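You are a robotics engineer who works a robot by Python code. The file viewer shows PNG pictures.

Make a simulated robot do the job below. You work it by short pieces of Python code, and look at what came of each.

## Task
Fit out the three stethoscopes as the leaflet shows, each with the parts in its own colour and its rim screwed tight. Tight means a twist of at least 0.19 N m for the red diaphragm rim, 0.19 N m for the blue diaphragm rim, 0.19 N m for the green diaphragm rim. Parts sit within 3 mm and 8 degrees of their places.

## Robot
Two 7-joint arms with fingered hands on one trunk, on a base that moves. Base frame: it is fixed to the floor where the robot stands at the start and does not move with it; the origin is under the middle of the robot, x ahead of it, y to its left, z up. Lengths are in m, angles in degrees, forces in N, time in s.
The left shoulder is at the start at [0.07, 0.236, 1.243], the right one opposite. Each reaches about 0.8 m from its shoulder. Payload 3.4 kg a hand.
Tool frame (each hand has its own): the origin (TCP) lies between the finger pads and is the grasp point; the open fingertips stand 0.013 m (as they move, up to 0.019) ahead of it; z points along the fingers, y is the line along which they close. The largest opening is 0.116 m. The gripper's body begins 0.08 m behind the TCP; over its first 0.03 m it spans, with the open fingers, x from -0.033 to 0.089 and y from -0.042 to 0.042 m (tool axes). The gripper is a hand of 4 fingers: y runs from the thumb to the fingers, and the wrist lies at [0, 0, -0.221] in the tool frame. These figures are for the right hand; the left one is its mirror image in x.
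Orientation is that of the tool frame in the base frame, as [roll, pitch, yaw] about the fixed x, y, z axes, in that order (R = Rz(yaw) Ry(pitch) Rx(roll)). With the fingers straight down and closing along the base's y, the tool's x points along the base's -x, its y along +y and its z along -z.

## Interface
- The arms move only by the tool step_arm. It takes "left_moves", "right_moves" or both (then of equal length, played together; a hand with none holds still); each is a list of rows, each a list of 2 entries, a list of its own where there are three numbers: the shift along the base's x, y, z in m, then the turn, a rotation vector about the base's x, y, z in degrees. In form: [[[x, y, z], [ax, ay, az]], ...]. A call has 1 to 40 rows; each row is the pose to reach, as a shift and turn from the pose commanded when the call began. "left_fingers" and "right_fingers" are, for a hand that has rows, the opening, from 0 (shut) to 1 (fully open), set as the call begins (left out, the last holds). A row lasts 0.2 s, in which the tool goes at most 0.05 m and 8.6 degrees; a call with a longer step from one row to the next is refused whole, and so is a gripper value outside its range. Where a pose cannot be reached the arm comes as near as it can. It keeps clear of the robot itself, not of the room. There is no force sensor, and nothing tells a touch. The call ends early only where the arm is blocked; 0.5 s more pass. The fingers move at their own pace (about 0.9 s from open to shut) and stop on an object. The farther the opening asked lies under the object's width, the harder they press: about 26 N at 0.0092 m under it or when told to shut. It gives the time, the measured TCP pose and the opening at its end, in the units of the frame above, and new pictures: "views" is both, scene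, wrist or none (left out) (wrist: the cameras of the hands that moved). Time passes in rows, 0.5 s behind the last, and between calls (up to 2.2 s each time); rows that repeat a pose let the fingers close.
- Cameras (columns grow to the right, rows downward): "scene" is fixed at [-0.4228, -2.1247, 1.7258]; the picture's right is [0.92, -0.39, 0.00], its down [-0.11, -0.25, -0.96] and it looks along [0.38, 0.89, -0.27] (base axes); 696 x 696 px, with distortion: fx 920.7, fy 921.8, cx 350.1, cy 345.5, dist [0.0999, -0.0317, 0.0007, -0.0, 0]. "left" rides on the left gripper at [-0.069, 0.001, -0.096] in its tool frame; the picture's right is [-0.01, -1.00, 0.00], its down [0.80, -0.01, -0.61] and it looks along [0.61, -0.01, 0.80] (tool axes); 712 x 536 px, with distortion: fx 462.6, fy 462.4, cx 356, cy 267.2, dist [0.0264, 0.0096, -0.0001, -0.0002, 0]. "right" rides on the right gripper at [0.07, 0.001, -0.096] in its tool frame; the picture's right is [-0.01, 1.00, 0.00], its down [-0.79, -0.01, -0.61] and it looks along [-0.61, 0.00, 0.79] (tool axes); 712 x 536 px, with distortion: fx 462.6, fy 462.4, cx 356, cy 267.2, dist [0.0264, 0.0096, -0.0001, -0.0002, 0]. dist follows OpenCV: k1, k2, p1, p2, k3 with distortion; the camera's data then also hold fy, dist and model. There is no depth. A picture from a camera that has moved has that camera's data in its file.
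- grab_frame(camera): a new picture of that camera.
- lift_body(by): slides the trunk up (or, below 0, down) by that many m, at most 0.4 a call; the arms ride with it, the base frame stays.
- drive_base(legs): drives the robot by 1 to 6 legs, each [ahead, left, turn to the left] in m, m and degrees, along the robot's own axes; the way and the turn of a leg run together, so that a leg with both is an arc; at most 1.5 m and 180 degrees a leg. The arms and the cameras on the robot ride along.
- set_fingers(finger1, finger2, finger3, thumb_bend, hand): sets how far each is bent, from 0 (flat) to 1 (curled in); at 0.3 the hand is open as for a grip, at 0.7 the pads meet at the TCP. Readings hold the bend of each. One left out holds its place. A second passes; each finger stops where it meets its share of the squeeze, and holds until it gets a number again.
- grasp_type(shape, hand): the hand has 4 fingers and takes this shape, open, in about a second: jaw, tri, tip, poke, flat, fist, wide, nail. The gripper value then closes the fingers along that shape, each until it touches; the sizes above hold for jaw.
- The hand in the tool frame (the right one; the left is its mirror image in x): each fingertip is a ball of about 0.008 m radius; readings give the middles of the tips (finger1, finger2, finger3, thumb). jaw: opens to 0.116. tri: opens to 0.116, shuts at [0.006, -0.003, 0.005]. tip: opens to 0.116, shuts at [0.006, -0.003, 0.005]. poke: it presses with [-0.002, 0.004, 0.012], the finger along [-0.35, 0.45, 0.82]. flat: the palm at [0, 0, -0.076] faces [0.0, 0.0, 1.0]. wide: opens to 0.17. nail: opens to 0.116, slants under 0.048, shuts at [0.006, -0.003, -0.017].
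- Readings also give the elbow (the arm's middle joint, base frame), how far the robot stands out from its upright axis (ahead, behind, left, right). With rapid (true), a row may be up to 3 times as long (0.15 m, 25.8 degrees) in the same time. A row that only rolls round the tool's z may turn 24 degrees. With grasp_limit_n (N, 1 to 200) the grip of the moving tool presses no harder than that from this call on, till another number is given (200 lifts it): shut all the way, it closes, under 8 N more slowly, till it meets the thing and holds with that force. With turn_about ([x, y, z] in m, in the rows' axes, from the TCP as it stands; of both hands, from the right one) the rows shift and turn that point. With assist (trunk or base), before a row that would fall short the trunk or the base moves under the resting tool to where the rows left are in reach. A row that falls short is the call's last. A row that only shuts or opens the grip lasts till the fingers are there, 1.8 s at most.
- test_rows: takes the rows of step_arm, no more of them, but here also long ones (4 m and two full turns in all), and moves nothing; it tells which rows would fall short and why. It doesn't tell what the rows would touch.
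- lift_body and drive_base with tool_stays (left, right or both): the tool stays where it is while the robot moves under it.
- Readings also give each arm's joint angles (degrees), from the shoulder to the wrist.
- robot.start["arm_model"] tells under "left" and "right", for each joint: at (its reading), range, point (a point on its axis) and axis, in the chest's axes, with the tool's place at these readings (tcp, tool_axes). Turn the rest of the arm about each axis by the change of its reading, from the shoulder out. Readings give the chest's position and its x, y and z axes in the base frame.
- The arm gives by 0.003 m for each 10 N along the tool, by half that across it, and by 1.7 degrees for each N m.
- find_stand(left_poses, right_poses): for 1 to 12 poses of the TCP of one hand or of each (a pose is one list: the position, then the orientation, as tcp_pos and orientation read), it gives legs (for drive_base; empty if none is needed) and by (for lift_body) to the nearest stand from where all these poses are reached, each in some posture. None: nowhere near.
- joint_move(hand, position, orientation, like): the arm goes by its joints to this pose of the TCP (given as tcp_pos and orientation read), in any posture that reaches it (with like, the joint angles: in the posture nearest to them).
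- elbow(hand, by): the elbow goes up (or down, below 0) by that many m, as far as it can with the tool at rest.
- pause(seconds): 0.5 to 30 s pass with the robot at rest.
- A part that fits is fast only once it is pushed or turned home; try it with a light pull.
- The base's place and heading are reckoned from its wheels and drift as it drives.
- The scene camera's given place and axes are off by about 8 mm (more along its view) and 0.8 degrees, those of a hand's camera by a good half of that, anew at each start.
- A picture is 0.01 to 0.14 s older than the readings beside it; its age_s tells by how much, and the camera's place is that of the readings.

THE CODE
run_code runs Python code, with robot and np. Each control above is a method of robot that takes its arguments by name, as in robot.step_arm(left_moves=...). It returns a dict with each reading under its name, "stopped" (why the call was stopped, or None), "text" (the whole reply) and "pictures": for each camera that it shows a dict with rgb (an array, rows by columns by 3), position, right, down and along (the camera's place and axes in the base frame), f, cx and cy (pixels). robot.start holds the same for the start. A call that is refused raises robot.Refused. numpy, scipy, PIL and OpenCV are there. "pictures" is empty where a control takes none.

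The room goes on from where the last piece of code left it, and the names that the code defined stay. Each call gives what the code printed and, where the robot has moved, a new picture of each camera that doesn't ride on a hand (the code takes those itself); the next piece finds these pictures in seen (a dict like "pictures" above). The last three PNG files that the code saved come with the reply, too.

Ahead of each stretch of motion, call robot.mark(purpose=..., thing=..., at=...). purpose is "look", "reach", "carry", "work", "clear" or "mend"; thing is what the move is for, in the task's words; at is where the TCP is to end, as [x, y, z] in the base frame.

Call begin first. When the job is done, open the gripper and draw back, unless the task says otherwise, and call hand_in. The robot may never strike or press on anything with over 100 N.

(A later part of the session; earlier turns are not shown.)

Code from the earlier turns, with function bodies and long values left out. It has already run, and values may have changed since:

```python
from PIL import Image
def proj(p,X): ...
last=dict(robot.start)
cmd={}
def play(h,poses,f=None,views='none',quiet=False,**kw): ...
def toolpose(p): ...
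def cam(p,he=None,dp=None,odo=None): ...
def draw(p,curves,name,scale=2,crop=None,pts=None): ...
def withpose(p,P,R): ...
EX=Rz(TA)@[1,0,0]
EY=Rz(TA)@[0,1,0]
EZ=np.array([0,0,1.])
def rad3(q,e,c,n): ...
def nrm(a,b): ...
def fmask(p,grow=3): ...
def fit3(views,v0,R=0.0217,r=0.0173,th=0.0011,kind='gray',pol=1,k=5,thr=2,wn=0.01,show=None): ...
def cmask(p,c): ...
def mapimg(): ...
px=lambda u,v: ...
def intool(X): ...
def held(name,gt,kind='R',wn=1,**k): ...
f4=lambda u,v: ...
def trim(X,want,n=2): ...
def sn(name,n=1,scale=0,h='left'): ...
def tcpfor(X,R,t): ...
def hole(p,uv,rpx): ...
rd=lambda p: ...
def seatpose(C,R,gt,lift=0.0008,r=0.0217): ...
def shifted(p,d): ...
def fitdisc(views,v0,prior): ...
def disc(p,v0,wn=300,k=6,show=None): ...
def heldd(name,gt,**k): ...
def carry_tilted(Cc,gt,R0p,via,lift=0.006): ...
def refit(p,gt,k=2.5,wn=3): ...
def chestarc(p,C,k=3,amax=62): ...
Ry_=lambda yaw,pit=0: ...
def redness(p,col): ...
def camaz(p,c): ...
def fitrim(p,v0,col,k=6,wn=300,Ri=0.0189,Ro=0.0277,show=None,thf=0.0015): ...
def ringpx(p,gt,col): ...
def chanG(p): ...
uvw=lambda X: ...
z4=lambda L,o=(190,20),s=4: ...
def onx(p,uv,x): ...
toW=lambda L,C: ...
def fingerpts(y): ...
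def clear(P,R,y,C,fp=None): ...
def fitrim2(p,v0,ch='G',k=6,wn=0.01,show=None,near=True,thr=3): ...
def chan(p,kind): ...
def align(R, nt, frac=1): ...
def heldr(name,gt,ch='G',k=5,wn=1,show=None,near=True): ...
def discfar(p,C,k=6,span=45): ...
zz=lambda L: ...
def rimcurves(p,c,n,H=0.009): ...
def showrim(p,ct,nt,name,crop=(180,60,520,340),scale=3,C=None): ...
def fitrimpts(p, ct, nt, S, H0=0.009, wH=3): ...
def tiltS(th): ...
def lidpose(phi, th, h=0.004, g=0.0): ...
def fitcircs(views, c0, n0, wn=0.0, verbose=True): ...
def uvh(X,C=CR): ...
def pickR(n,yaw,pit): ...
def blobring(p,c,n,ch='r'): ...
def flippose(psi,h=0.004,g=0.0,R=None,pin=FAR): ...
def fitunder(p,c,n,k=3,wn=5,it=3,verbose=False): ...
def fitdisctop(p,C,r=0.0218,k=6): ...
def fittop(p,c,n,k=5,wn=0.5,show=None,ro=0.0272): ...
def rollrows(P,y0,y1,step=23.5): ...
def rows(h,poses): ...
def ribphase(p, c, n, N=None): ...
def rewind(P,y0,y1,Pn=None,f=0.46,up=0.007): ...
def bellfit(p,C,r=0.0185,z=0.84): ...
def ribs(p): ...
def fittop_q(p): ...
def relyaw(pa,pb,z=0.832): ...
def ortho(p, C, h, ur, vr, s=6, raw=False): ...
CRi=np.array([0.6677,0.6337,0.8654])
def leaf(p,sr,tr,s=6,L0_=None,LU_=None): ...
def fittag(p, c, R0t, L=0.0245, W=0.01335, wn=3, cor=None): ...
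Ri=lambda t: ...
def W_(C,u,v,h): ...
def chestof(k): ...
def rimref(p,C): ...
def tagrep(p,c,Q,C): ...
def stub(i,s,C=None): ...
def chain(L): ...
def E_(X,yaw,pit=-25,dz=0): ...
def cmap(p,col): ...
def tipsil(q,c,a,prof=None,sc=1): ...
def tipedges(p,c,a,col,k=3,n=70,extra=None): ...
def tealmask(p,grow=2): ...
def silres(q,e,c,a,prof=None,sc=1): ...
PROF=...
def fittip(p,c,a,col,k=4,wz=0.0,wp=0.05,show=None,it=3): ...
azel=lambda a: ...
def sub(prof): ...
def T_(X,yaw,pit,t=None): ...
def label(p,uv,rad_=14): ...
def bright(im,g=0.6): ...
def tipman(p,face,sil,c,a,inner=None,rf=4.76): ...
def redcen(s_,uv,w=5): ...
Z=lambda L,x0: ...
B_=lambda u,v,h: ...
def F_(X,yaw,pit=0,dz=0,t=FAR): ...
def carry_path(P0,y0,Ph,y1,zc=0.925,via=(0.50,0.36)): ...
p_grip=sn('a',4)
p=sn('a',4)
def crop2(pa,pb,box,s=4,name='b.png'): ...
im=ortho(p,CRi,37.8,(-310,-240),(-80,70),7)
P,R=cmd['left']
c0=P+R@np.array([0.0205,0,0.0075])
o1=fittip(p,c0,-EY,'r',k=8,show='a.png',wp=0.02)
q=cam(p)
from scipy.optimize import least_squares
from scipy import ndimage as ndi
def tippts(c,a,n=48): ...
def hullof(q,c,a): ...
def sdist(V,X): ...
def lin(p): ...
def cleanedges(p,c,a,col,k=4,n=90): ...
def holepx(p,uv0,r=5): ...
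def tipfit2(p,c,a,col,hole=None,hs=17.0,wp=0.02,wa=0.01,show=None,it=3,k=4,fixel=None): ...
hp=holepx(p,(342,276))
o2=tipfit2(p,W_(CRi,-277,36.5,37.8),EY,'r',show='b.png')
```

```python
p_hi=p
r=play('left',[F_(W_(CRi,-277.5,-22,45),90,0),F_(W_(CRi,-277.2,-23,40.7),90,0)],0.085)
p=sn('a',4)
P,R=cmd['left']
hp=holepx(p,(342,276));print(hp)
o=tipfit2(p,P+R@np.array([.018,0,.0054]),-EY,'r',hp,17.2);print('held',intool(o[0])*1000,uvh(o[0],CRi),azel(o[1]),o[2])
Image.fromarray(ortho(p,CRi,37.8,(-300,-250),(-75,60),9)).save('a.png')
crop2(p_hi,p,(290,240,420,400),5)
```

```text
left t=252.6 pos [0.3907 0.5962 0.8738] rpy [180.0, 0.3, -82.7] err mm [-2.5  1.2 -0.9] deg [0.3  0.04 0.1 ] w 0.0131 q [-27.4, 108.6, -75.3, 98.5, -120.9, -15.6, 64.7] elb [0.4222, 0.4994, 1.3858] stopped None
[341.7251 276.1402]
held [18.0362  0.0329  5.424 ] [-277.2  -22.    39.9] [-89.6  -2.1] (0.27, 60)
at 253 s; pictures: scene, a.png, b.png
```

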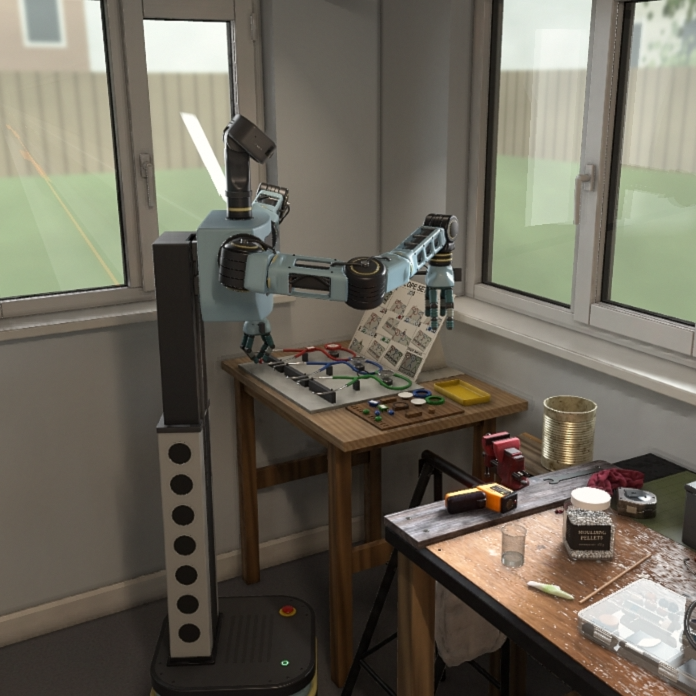

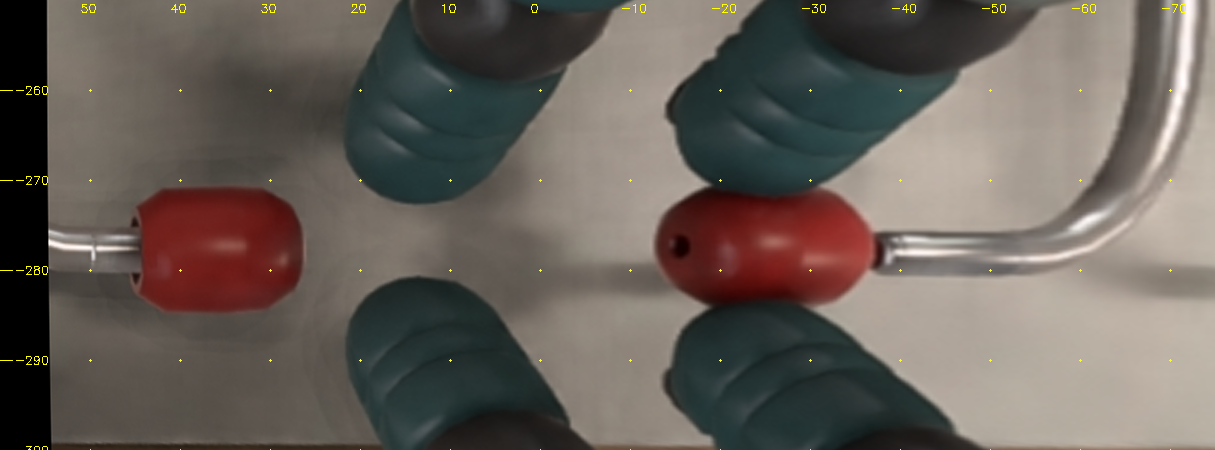

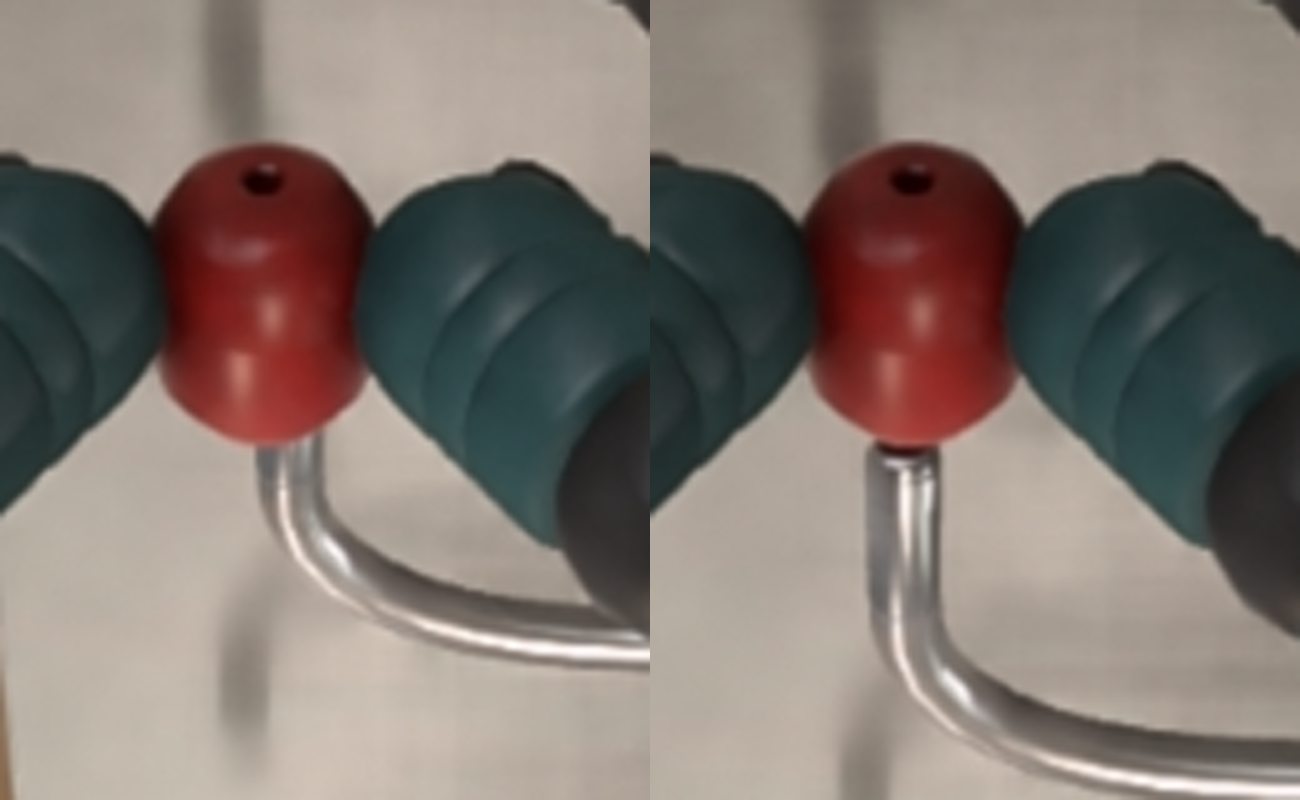

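```python
p_pre=p
r=play('left',[F_(W_(CRi,-278.1,-25.5,40.5),90,0),F_(W_(CRi,-278.1,-28.7,40.5),90,0)],0.085)
p=sn('a',4)
P,R=cmd['left']
hp=holepx(p,(342,276));print(hp)
o=tipfit2(p,P+R@np.array([.018,0,.0054]),-EY,'r',hp,17.2);print('held',intool(o[0])*1000,uvh(o[0],CRi),azel(o[1]),o[2])
Image.fromarray(ortho(p,CRi,37.8,(-300,-250),(-75,60),9)).save('a.png')
crop2(p_pre,p,(290,240,420,400),5)
```

```text
left t=253.4 pos [0.3913 0.5906 0.8738] rpy [180.0, 0.3, -82.7] err mm [-1.7  1.4 -0.7] deg [0.3  0.04 0.1 ] w 0.0131 q [-26.1, 109.0, -75.9, 99.8, -119.4, -14.5, 63.0] elb [0.4158, 0.4966, 1.387] stopped None
[345.8543 272.1457]
held [13.6984 -0.0606  1.9519] [-278.   -23.4   43.1] [-92.1  -3.8] (0.26, 59)
at 253 s; pictures: scene, a.png, b.png
```

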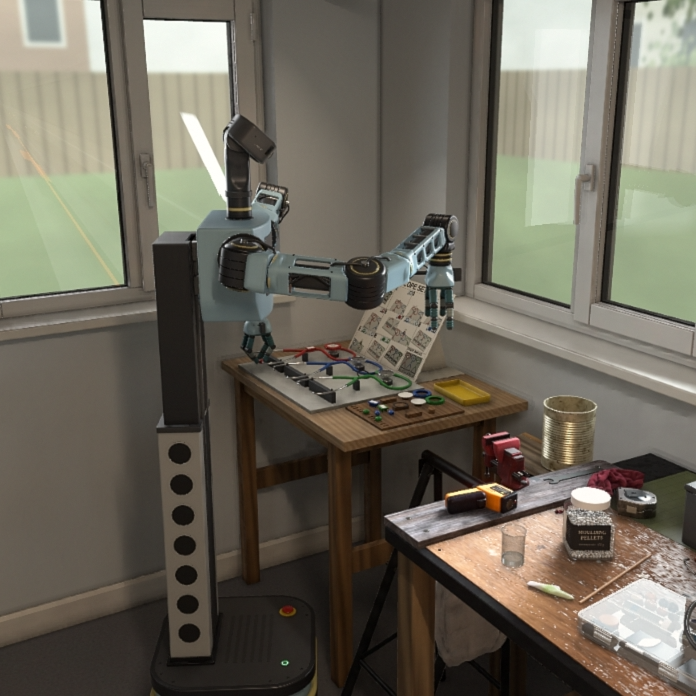

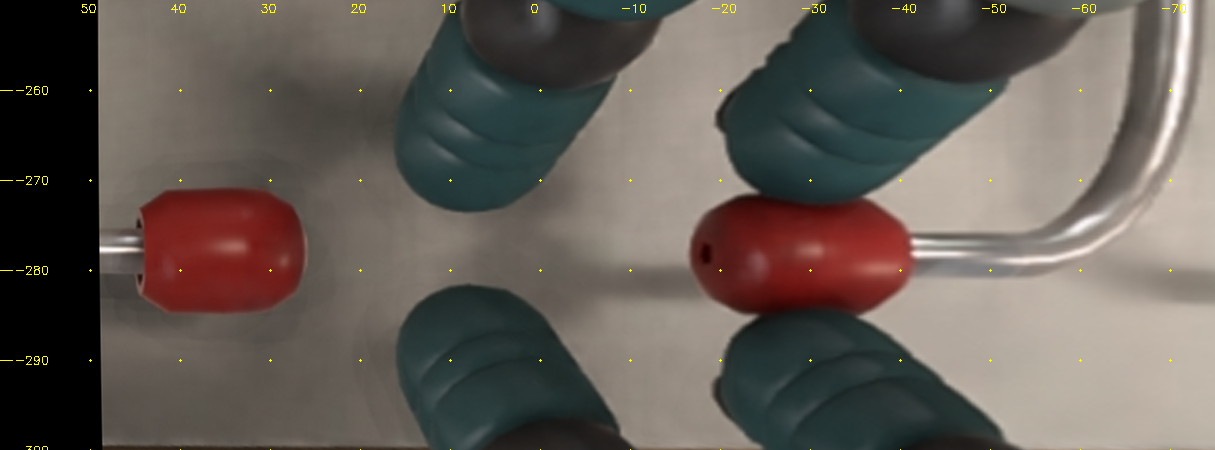

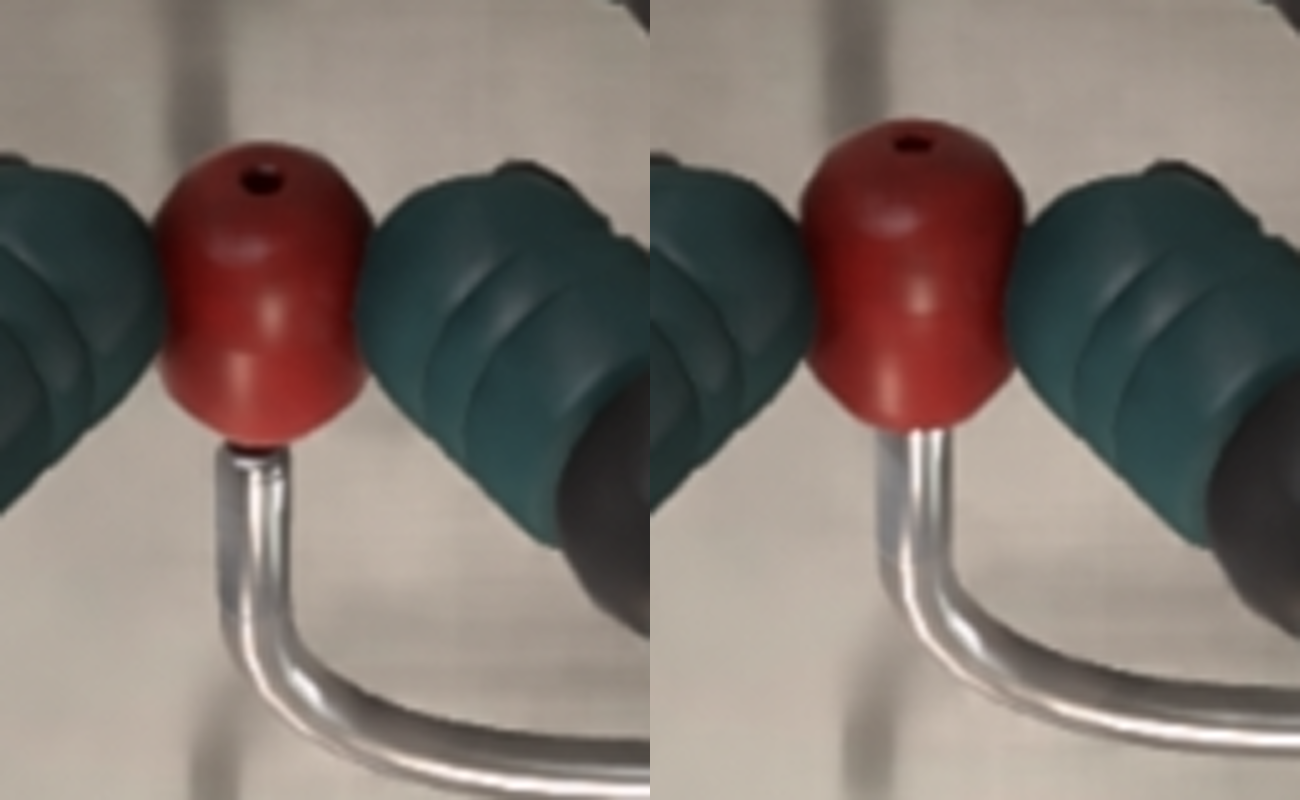

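```python
hp=holepx(p,(342.5,269),3);print(hp)
for hs in (17.2,):
    o=tipfit2(p,P+R@np.array([.017,0,.0055]),-EY+0.15*EZ,'r',hp,hs,show='a.png');print('held',intool(o[0])*1000,uvh(o[0],CRi),azel(o[1]),o[2], uvh(o[0]+o[1]*0.0085,CRi))
o=tipfit2(p,P+R@np.array([.017,0,.0055]),-EY+0.15*EZ,'r',None);print('held',intool(o[0])*1000,uvh(o[0],CRi),azel(o[1]),o[2])
o=tipfit2(p,P+R@np.array([.0192,0,.0077]),-EY+0.15*EZ,'r',hp,17.2,wp=2);print('held',intool(o[0])*1000,uvh(o[0],CRi),azel(o[1]),o[2], uvh(o[0]+o[1]*0.0085,CRi))
Pp,Rp=p_pre['cmd']
o=tipfit2(p_pre,Pp+Rp@np.array([.0198,0,.0075]),-EY,'r',np.array([341.7,276.1]),17.2,wp=2);print('pre',Rp.T@(o[0]-Pp)*1000,uvh(o[0],CRi),azel(o[1]),o[2], uvh(o[0]+o[1]*0.0085,CRi))
```

```text
[341.9357 268.4045]
held [16.8756  0.0971  5.9691] [-278.2  -26.6   39.1] [-90.   10.1] (0.18, 60) [-278.2  -34.9   40.6]
held [15.9834  0.0582  4.8304] [-278.2  -25.7   40.3] [-90.5   5.1] (0.13, 60)
held [17.4325  0.1121  6.6287] [-278.2  -27.1   38.5] [-89.9  11.3] (0.19, 60) [-278.2  -35.5   40.1]
pre [19.5694  0.0782  7.2524] [-277.3  -23.6   38. ] [-89.3   1.5] (0.35, 60) [-277.2  -32.1   38.3]
at 253 s; pictures: a.png
```

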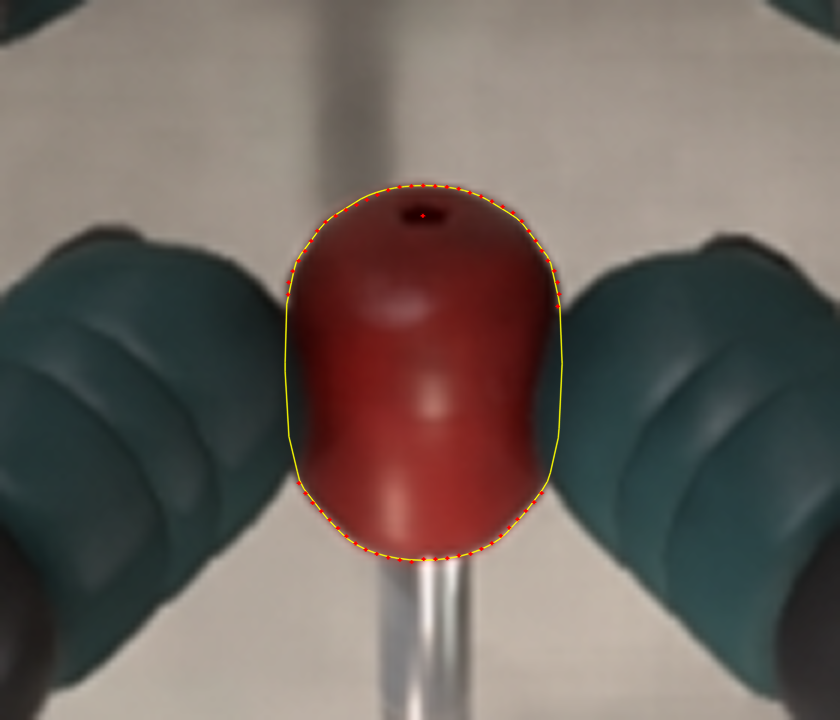

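```python
p_t=p
robot.mark(purpose='work',thing='second red ear tip',at=[float(x) for x in np.round(F_(W_(CRi,-278.1,-37,38.2),90,0)[0],4)])
r=play('left',[F_(W_(CRi,-278.1,-29.5,42.4),90,0)],0.085)
p=sn('a',4)
P,R=cmd['left']
def heldtip(p,guess=(.017,0,.0055),col='r',show=None,a=None):
    P,R=p['cmd'];q=cam(p);a=R[:,0] if a is None else a
    o=tipfit2(p,P+R@np.array(guess),a,col,None)
    best=None
    im=ndi.gaussian_filter(p['rgb'].astype(float).max(2),0.8)
    uv=proj(q,o[0]+o[1]*(-0.0082))[0];u,v=np.round(uv).astype(int)
    V=hullof(q,o[0],o[1]);yy,xx=np.mgrid[v-7:v+8,u-7:u+8];ok=(sdist(V,np.c_[xx.ravel(),yy.ravel()])<-2.5).reshape(xx.shape)
    sub=np.where(ok,im[v-7:v+8,u-7:u+8],999);j=np.unravel_index(sub.argmin(),sub.shape)
    hp=holepx(p,(xx[j],yy[j]),3)
    o=tipfit2(p,o[0],o[1],col,hp,17.2,show=show)
    print('hole',hp.round(1),'tool',(R.T@(o[0]-P)*1000).round(1),'azel',azel(o[1]),o[2])
    return o
o=heldtip(p);print(uvh(o[0],CRi),uvh(o[0]+o[1]*0.0085,CRi))
crop2(p_t,p,(290,240,420,400),5)
```

```text
left t=254.1 pos [0.3896 0.5887 0.8767] rpy [180.0, 0.3, -82.7] err mm [-3.5  0.3  0.3] deg [0.3  0.04 0.1 ] w 0.0131 q [-25.8, 109.4, -76.3, 100.3, -119.1, -14.5, 62.6] elb [0.4159, 0.4951, 1.3879] stopped None
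hole [341.2 268.3] tool [15.1 -0.1  5.6] azel [-88.1  -4.2] (0.19, 61)
[-278.   -25.6   41.4] [-277.8  -34.1   40.7]
at 254 s; pictures: scene, b.png
```

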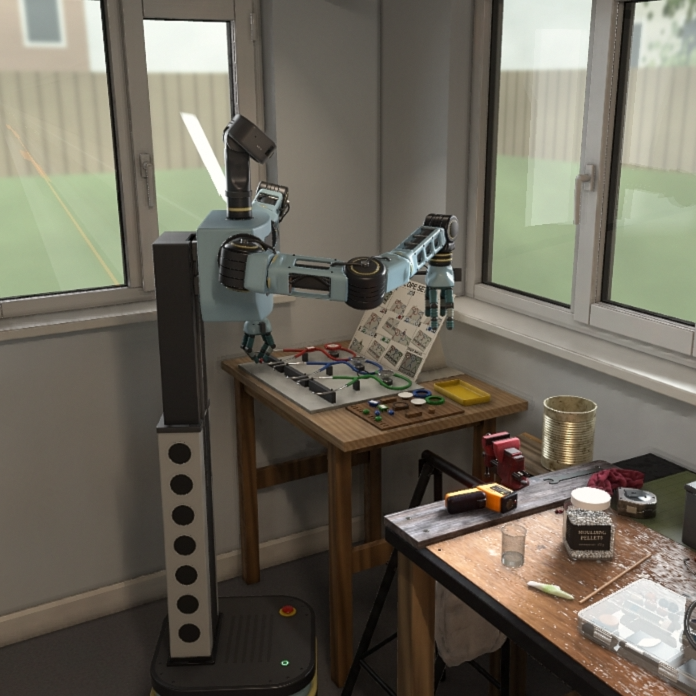

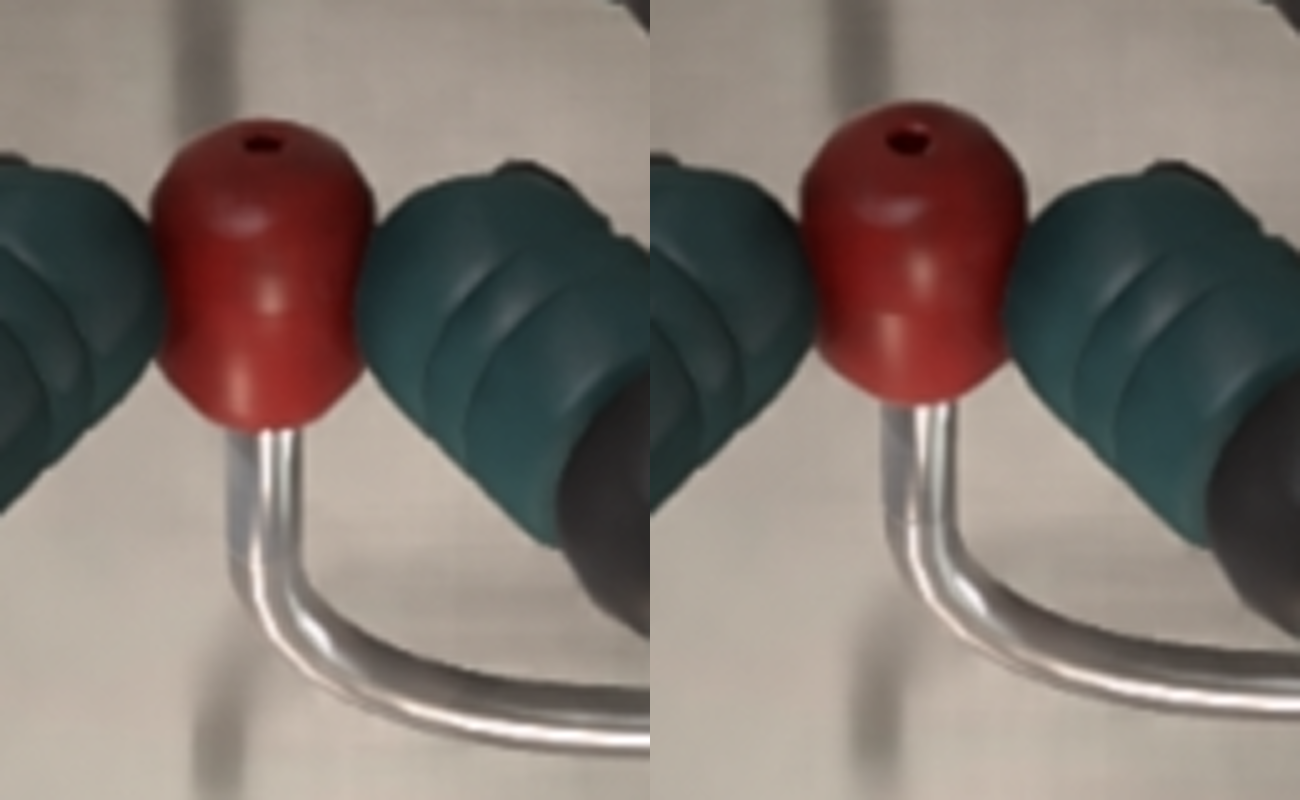

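```python
p_l=p
r=play('left',[cmd['left'],F_(W_(CRi,-278.1,-27.8,38.4),90,0)],0.145)
p=sn('a',4)
o=heldtip(p,show='a.png');print(uvh(o[0],CRi),uvh(o[0]+o[1]*0.0085,CRi))
crop2(p_l,p,(290,240,420,400),5)
```

```text
left t=255.2 pos [0.3898 0.5893 0.8717] rpy [180.0, 0.3, -82.7] err mm [-3.1 -0.8 -0.7] deg [0.3  0.04 0.1 ] w 0.0169 q [-26.0, 108.6, -75.9, 99.5, -119.3, -14.4, 62.7] elb [0.419, 0.4979, 1.3869] stopped None
hole [341.6 279.1] tool [16.2 -0.3  2. ] azel [-88.1  -4. ] (0.26, 90)
[-277.8  -25.    41. ] [-277.6  -33.4   40.4]
at 255 s; pictures: scene, a.png, b.png
```

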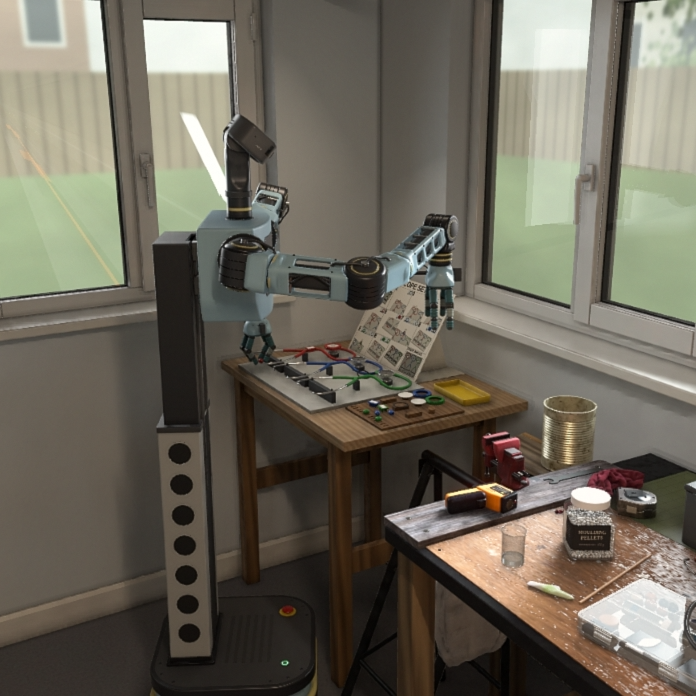

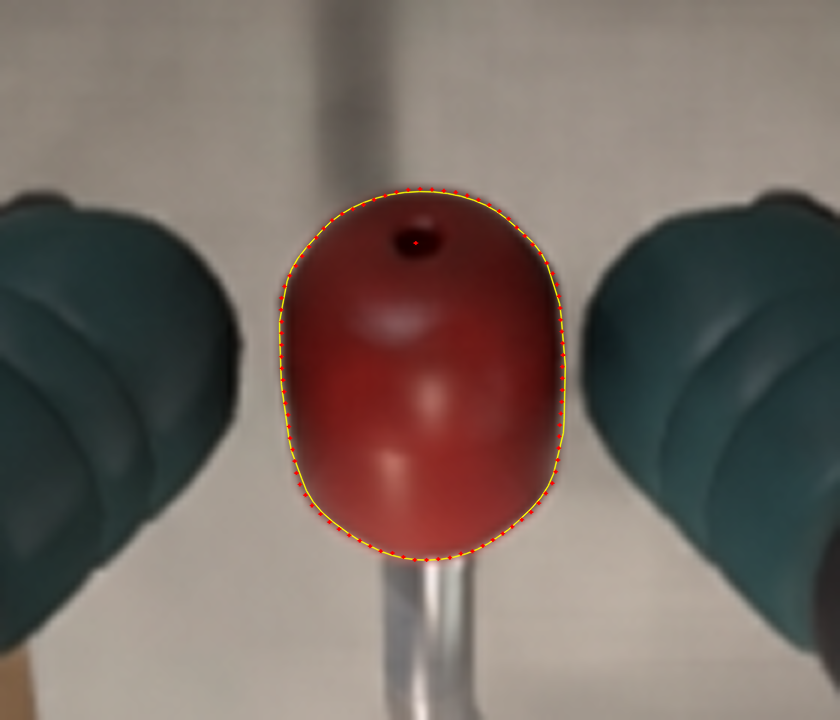

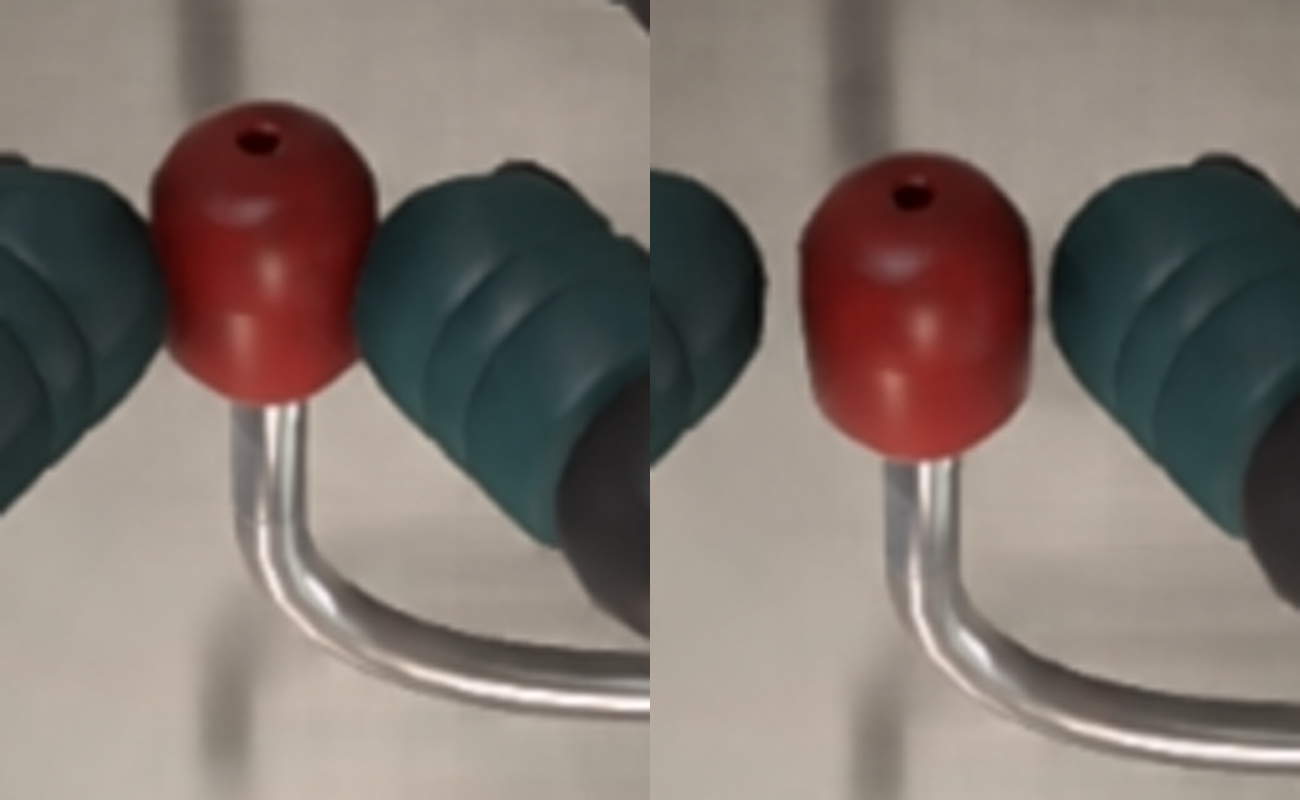

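```python
p_o=p
r=play('left',[F_(W_(CRi,-277.7,-26.8,38.6),90,0)],0.085,grasp_limit_n=2)
print(last['left_fingertips'])
p=sn('a',4)
o=heldtip(p,show='a.png');print(uvh(o[0],CRi),uvh(o[0]+o[1]*0.0085,CRi))
crop2(p_pre,p,(290,240,420,400),5)
```

```text
left t=256.1 pos [0.3903 0.5904 0.8722] rpy [180.0, 0.3, -82.7] err mm [-2.9 -0.8 -0.4] deg [0.3  0.04 0.1 ] w 0.0158 q [-26.5, 108.6, -75.5, 99.2, -119.8, -14.6, 63.4] elb [0.4215, 0.4972, 1.3886] stopped None
[[-0.0187, 0.0147, 0.0038], [0.02, 0.015, 0.0043], [0.0187, -0.0121, 0.0036], [-0.019, -0.0148, 0.0039]]
hole [356.9 284.6] tool [  2.4   1.6 -16.8] azel [-134.5   13.6] (0.43, 36)
[-279.3  -10.2   60. ] [-285.1  -16.1   62. ]
at 256 s; pictures: scene, a.png, b.png
```

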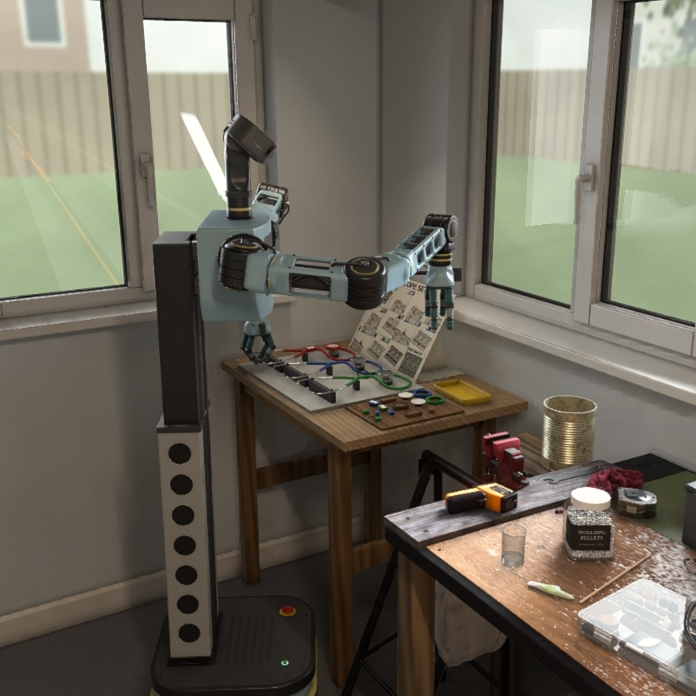

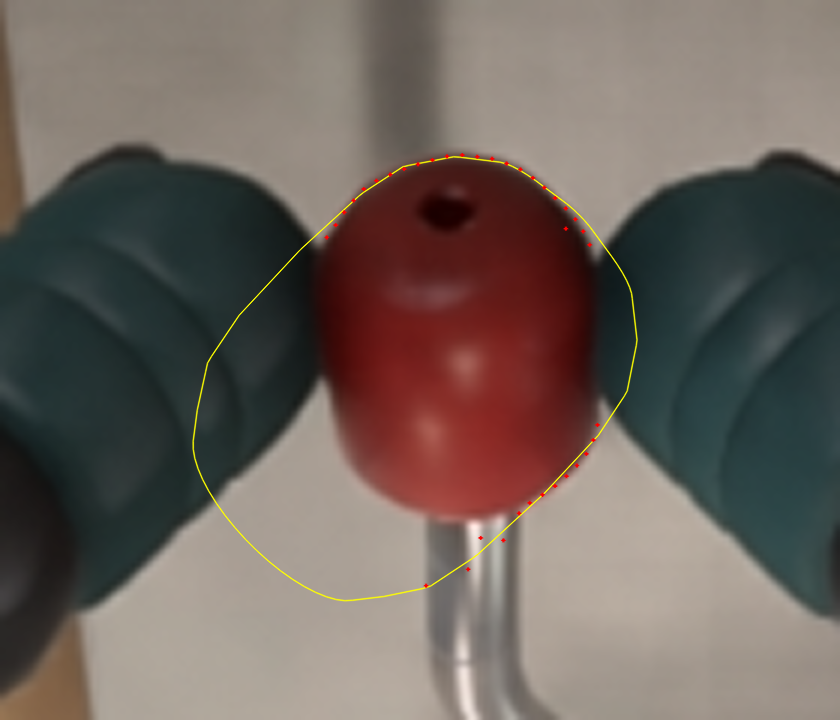

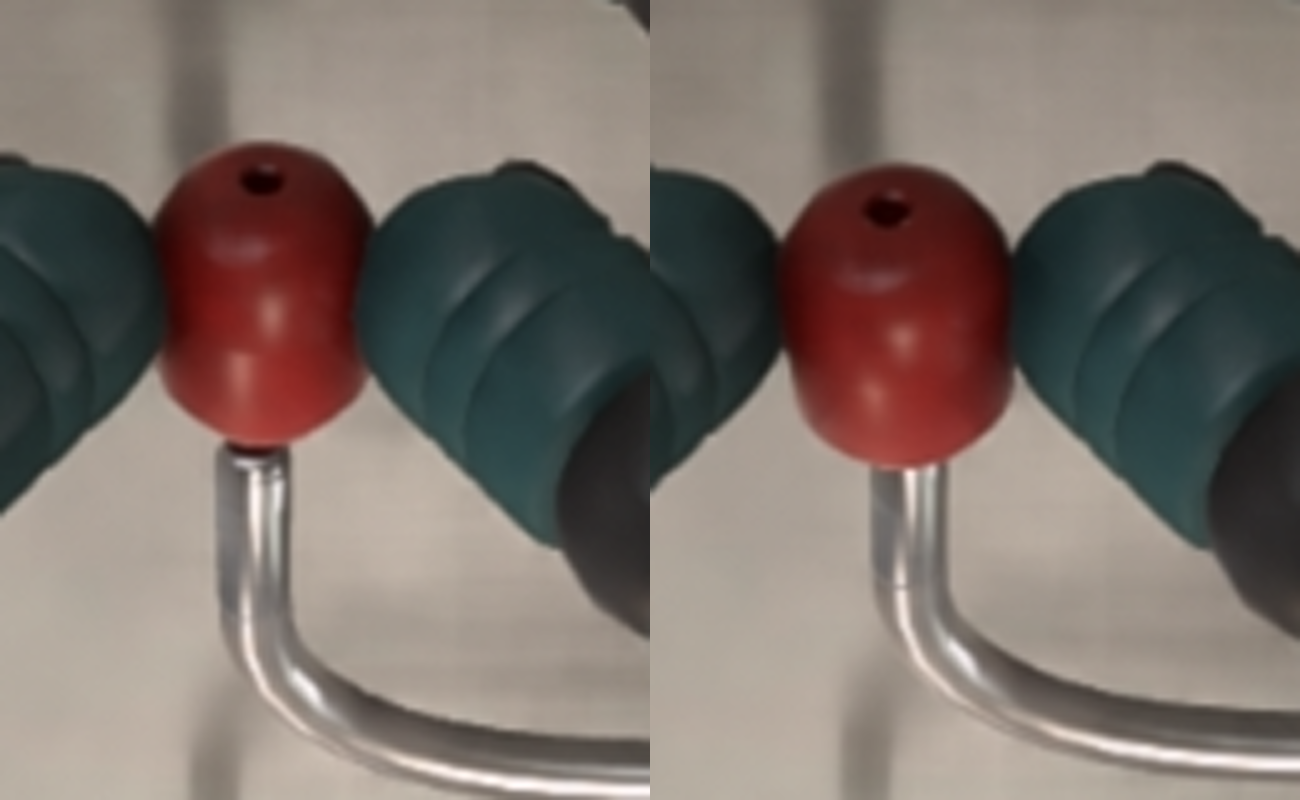

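```python
p_o2=sn('a',4)
r=play('left',[F_(W_(CRi,-277.4,-26.8,38.8),90,0)],0.0,grasp_limit_n=30)
print(last['left_fingertips'])
p=sn('a',4)
crop2(p_o2,p,(290,240,420,400),5)
```

```text
left t=261.4 pos [0.3904 0.5905 0.8721] rpy [180.0, 0.3, -82.7] err mm [-3.1 -0.7 -0.7] deg [0.3  0.04 0.1 ] w 0.0116 q [-26.5, 108.6, -75.5, 99.3, -119.7, -14.6, 63.4] elb [0.4179, 0.5009, 1.3797] stopped None
[[-0.0183, 0.0045, 0.0001], [0.0189, 0.0114, 0.0026], [0.0193, -0.0106, 0.0028], [-0.0183, -0.0062, 0.0005]]
at 262 s; pictures: scene, b.png
```

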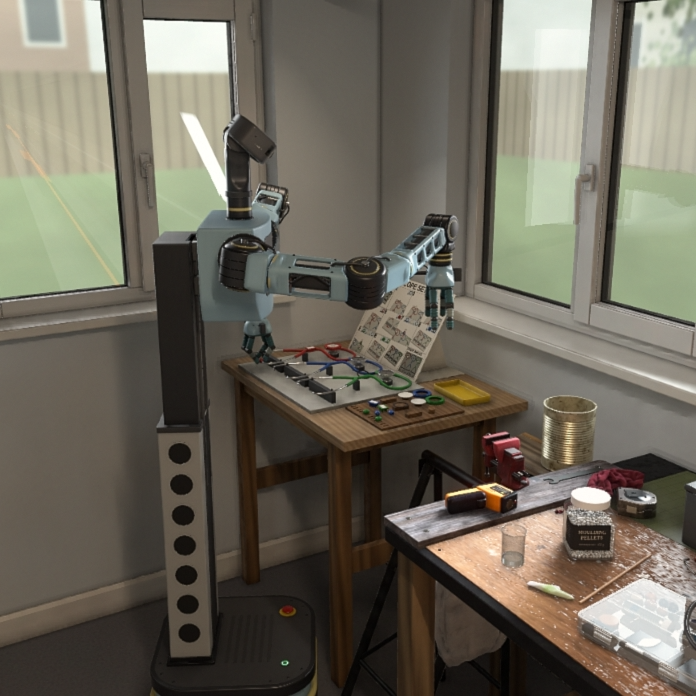

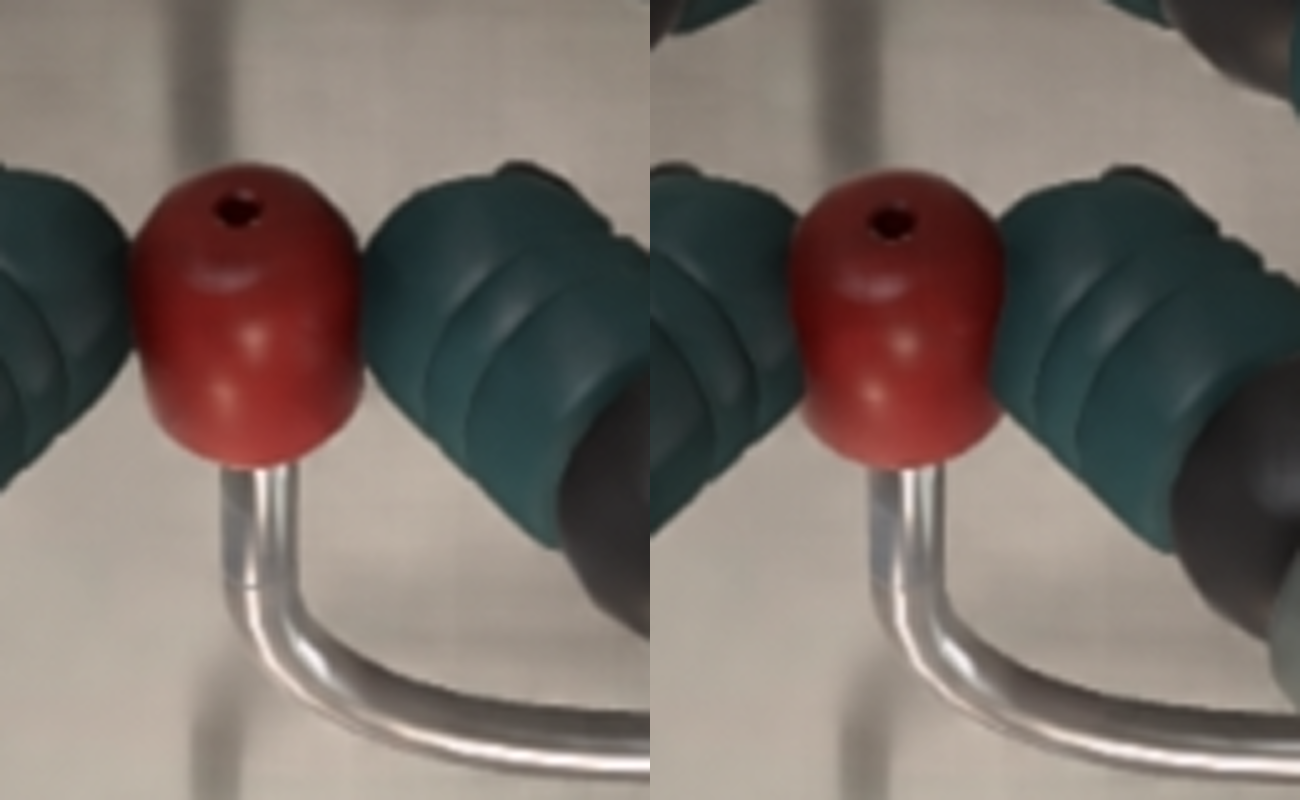

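```python
P,R=cmd['left']
hp=holepx(p,(337.7,284),3);print(hp)
o=tipfit2(p,P+R@np.array([.0172,0.0005,.0012]),-EY-0.15*EZ,'r',hp,17.2,show='a.png',wp=0.1);print('held',intool(o[0])*1000,uvh(o[0],CRi),azel(o[1]),o[2], uvh(o[0]+o[1]*0.0085,CRi))
Image.fromarray(ortho(p,CRi,38.5,(-300,-250),(-75,60),9)).save('b.png')
```

```text
[337.7526 284.324 ]
held [16.2176  0.7995  0.7216] [-278.2  -24.    42.7] [-88.1 -10.1] (0.18, 48) [-277.9  -32.4   41.2]
at 262 s; pictures: a.png, b.png
```

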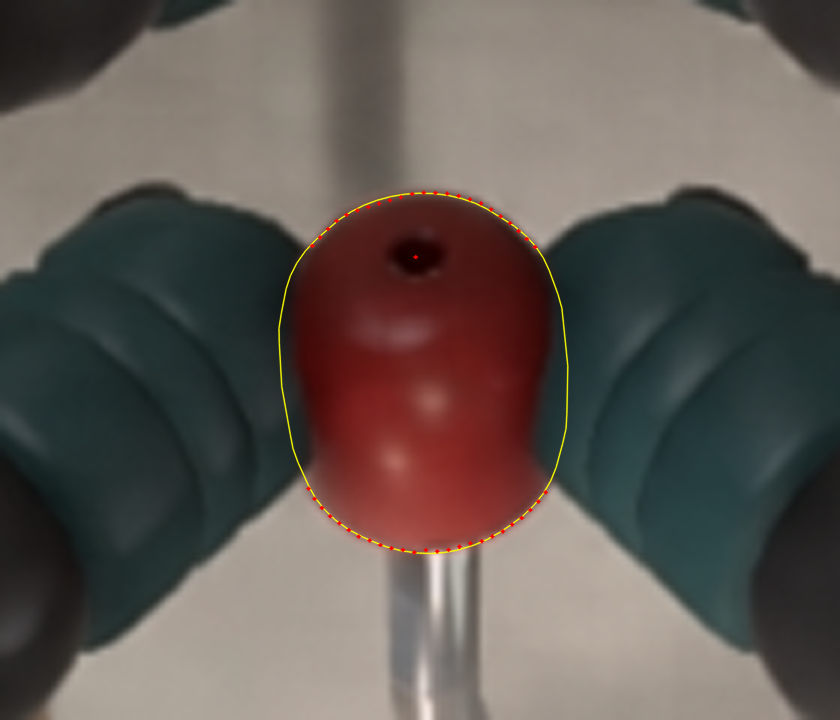

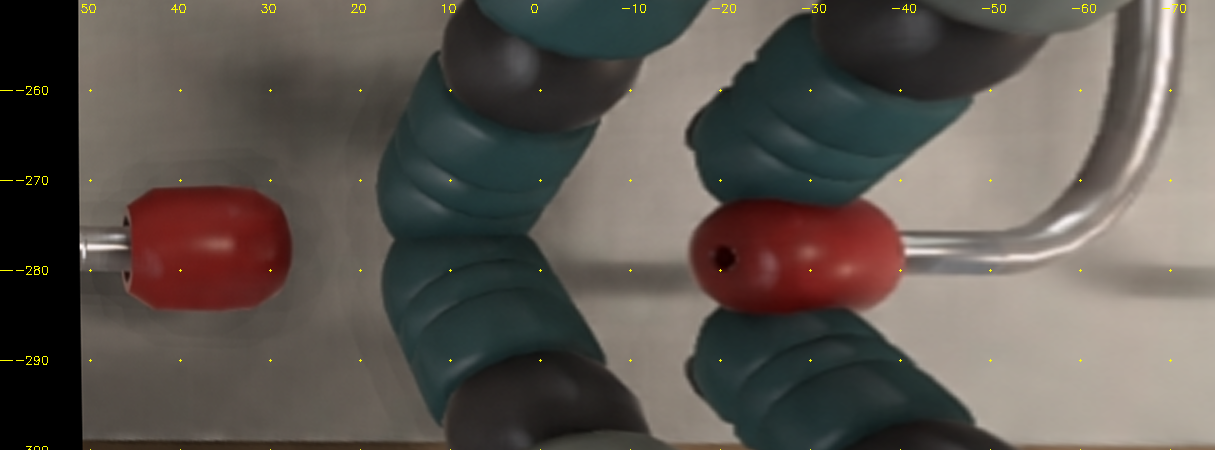

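```python
p_b=p
r=play('left',[F_(W_(CRi,-277.2,v,h),90,0) for v,h in [(-28.6,37.5),(-32,37.5),(-36,37.5),(-40,37.5)]],0.0)
p=sn('a',4)
crop2(p_b,p,(290,240,420,400),5)
Image.fromarray(ortho(p,CRi,38.5,(-300,-250),(-75,60),9)).save('a.png')
```

```text
left t=265.2 pos [0.3917 0.5817 0.8707] rpy [179.9, 0.6, -82.6] err mm [-3.6  3.6 -0.8] deg [0.58 0.18 0.2 ] w 0.0116 q [-23.8, 108.9, -76.4, 101.6, -117.1, -11.8, 60.2] elb [0.4148, 0.5019, 1.3852] stopped None
at 265 s; pictures: scene, b.png, a.png
```

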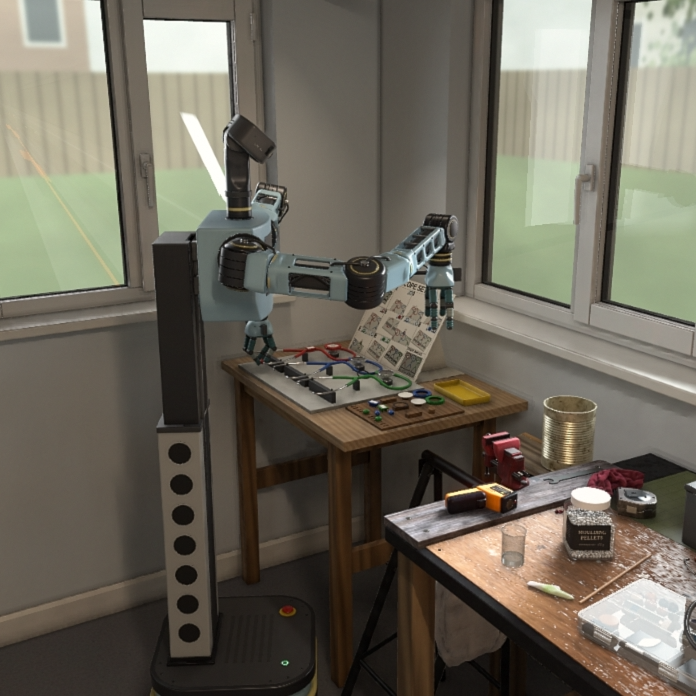

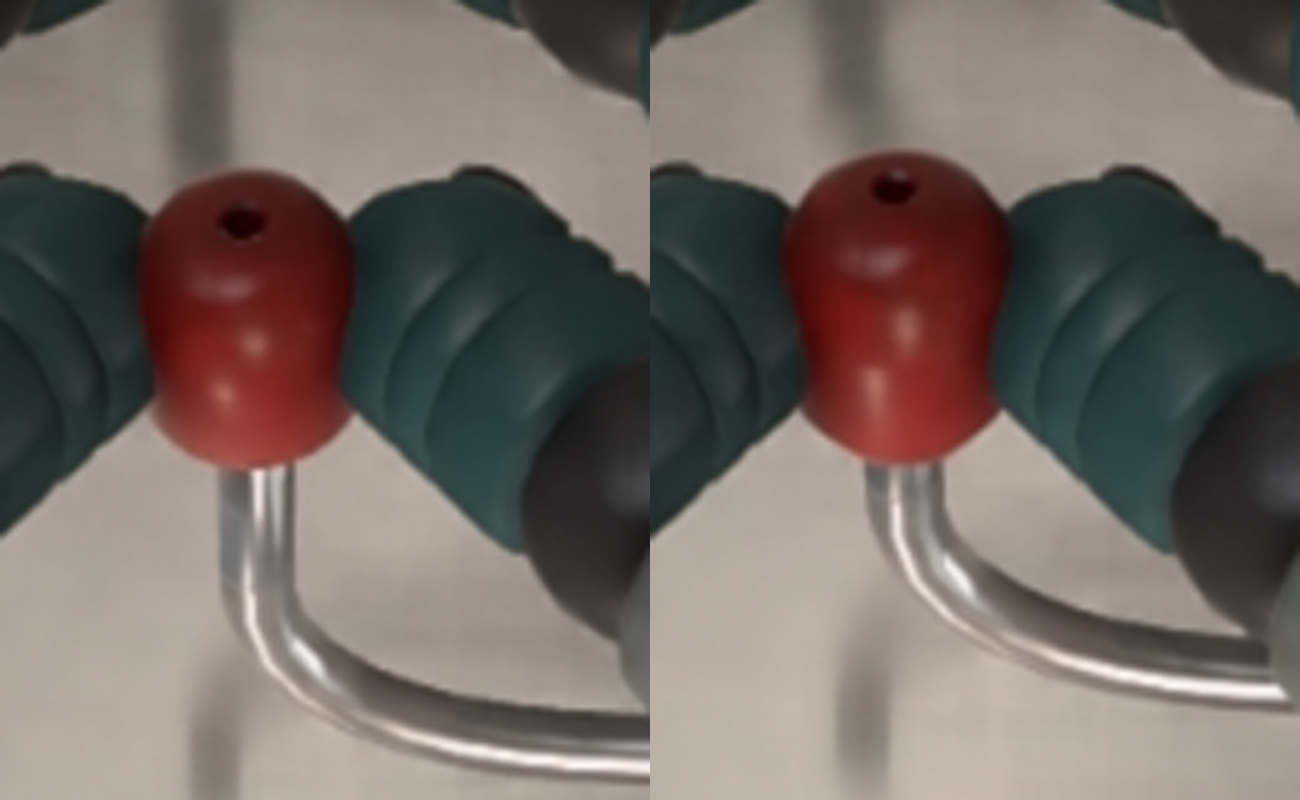

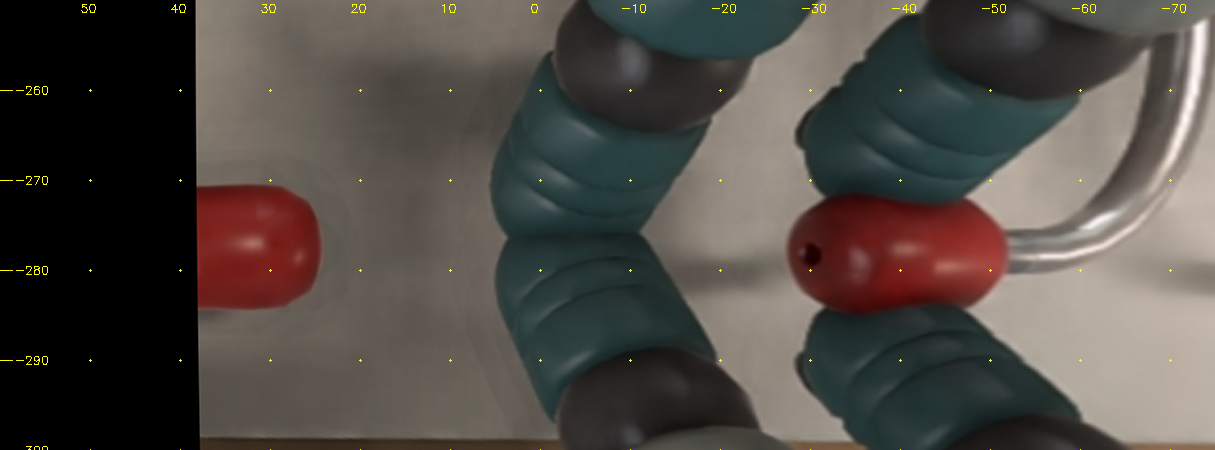

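```python
p_b=p
r=play('left',[F_(W_(CRi,-277.2,-34.6,37.5),90,0)],0.0)
p=sn('a',4)
crop2(p_b,p,(290,240,420,400),5)
Image.fromarray(ortho(p,CRi,38.5,(-300,-250),(-75,60),9)).save('a.png')
```

```text
left t=268.1 pos [0.3909 0.5823 0.8711] rpy [-180.0, 0.2, -82.7] err mm [-3.7 -1.2 -0.4] deg [0.2  0.03 0.1 ] w 0.0116 q [-25.3, 108.6, -75.6, 100.6, -118.4, -13.1, 61.8] elb [0.4203, 0.5003, 1.3888] stopped None
at 268 s; pictures: scene, b.png, a.png
```

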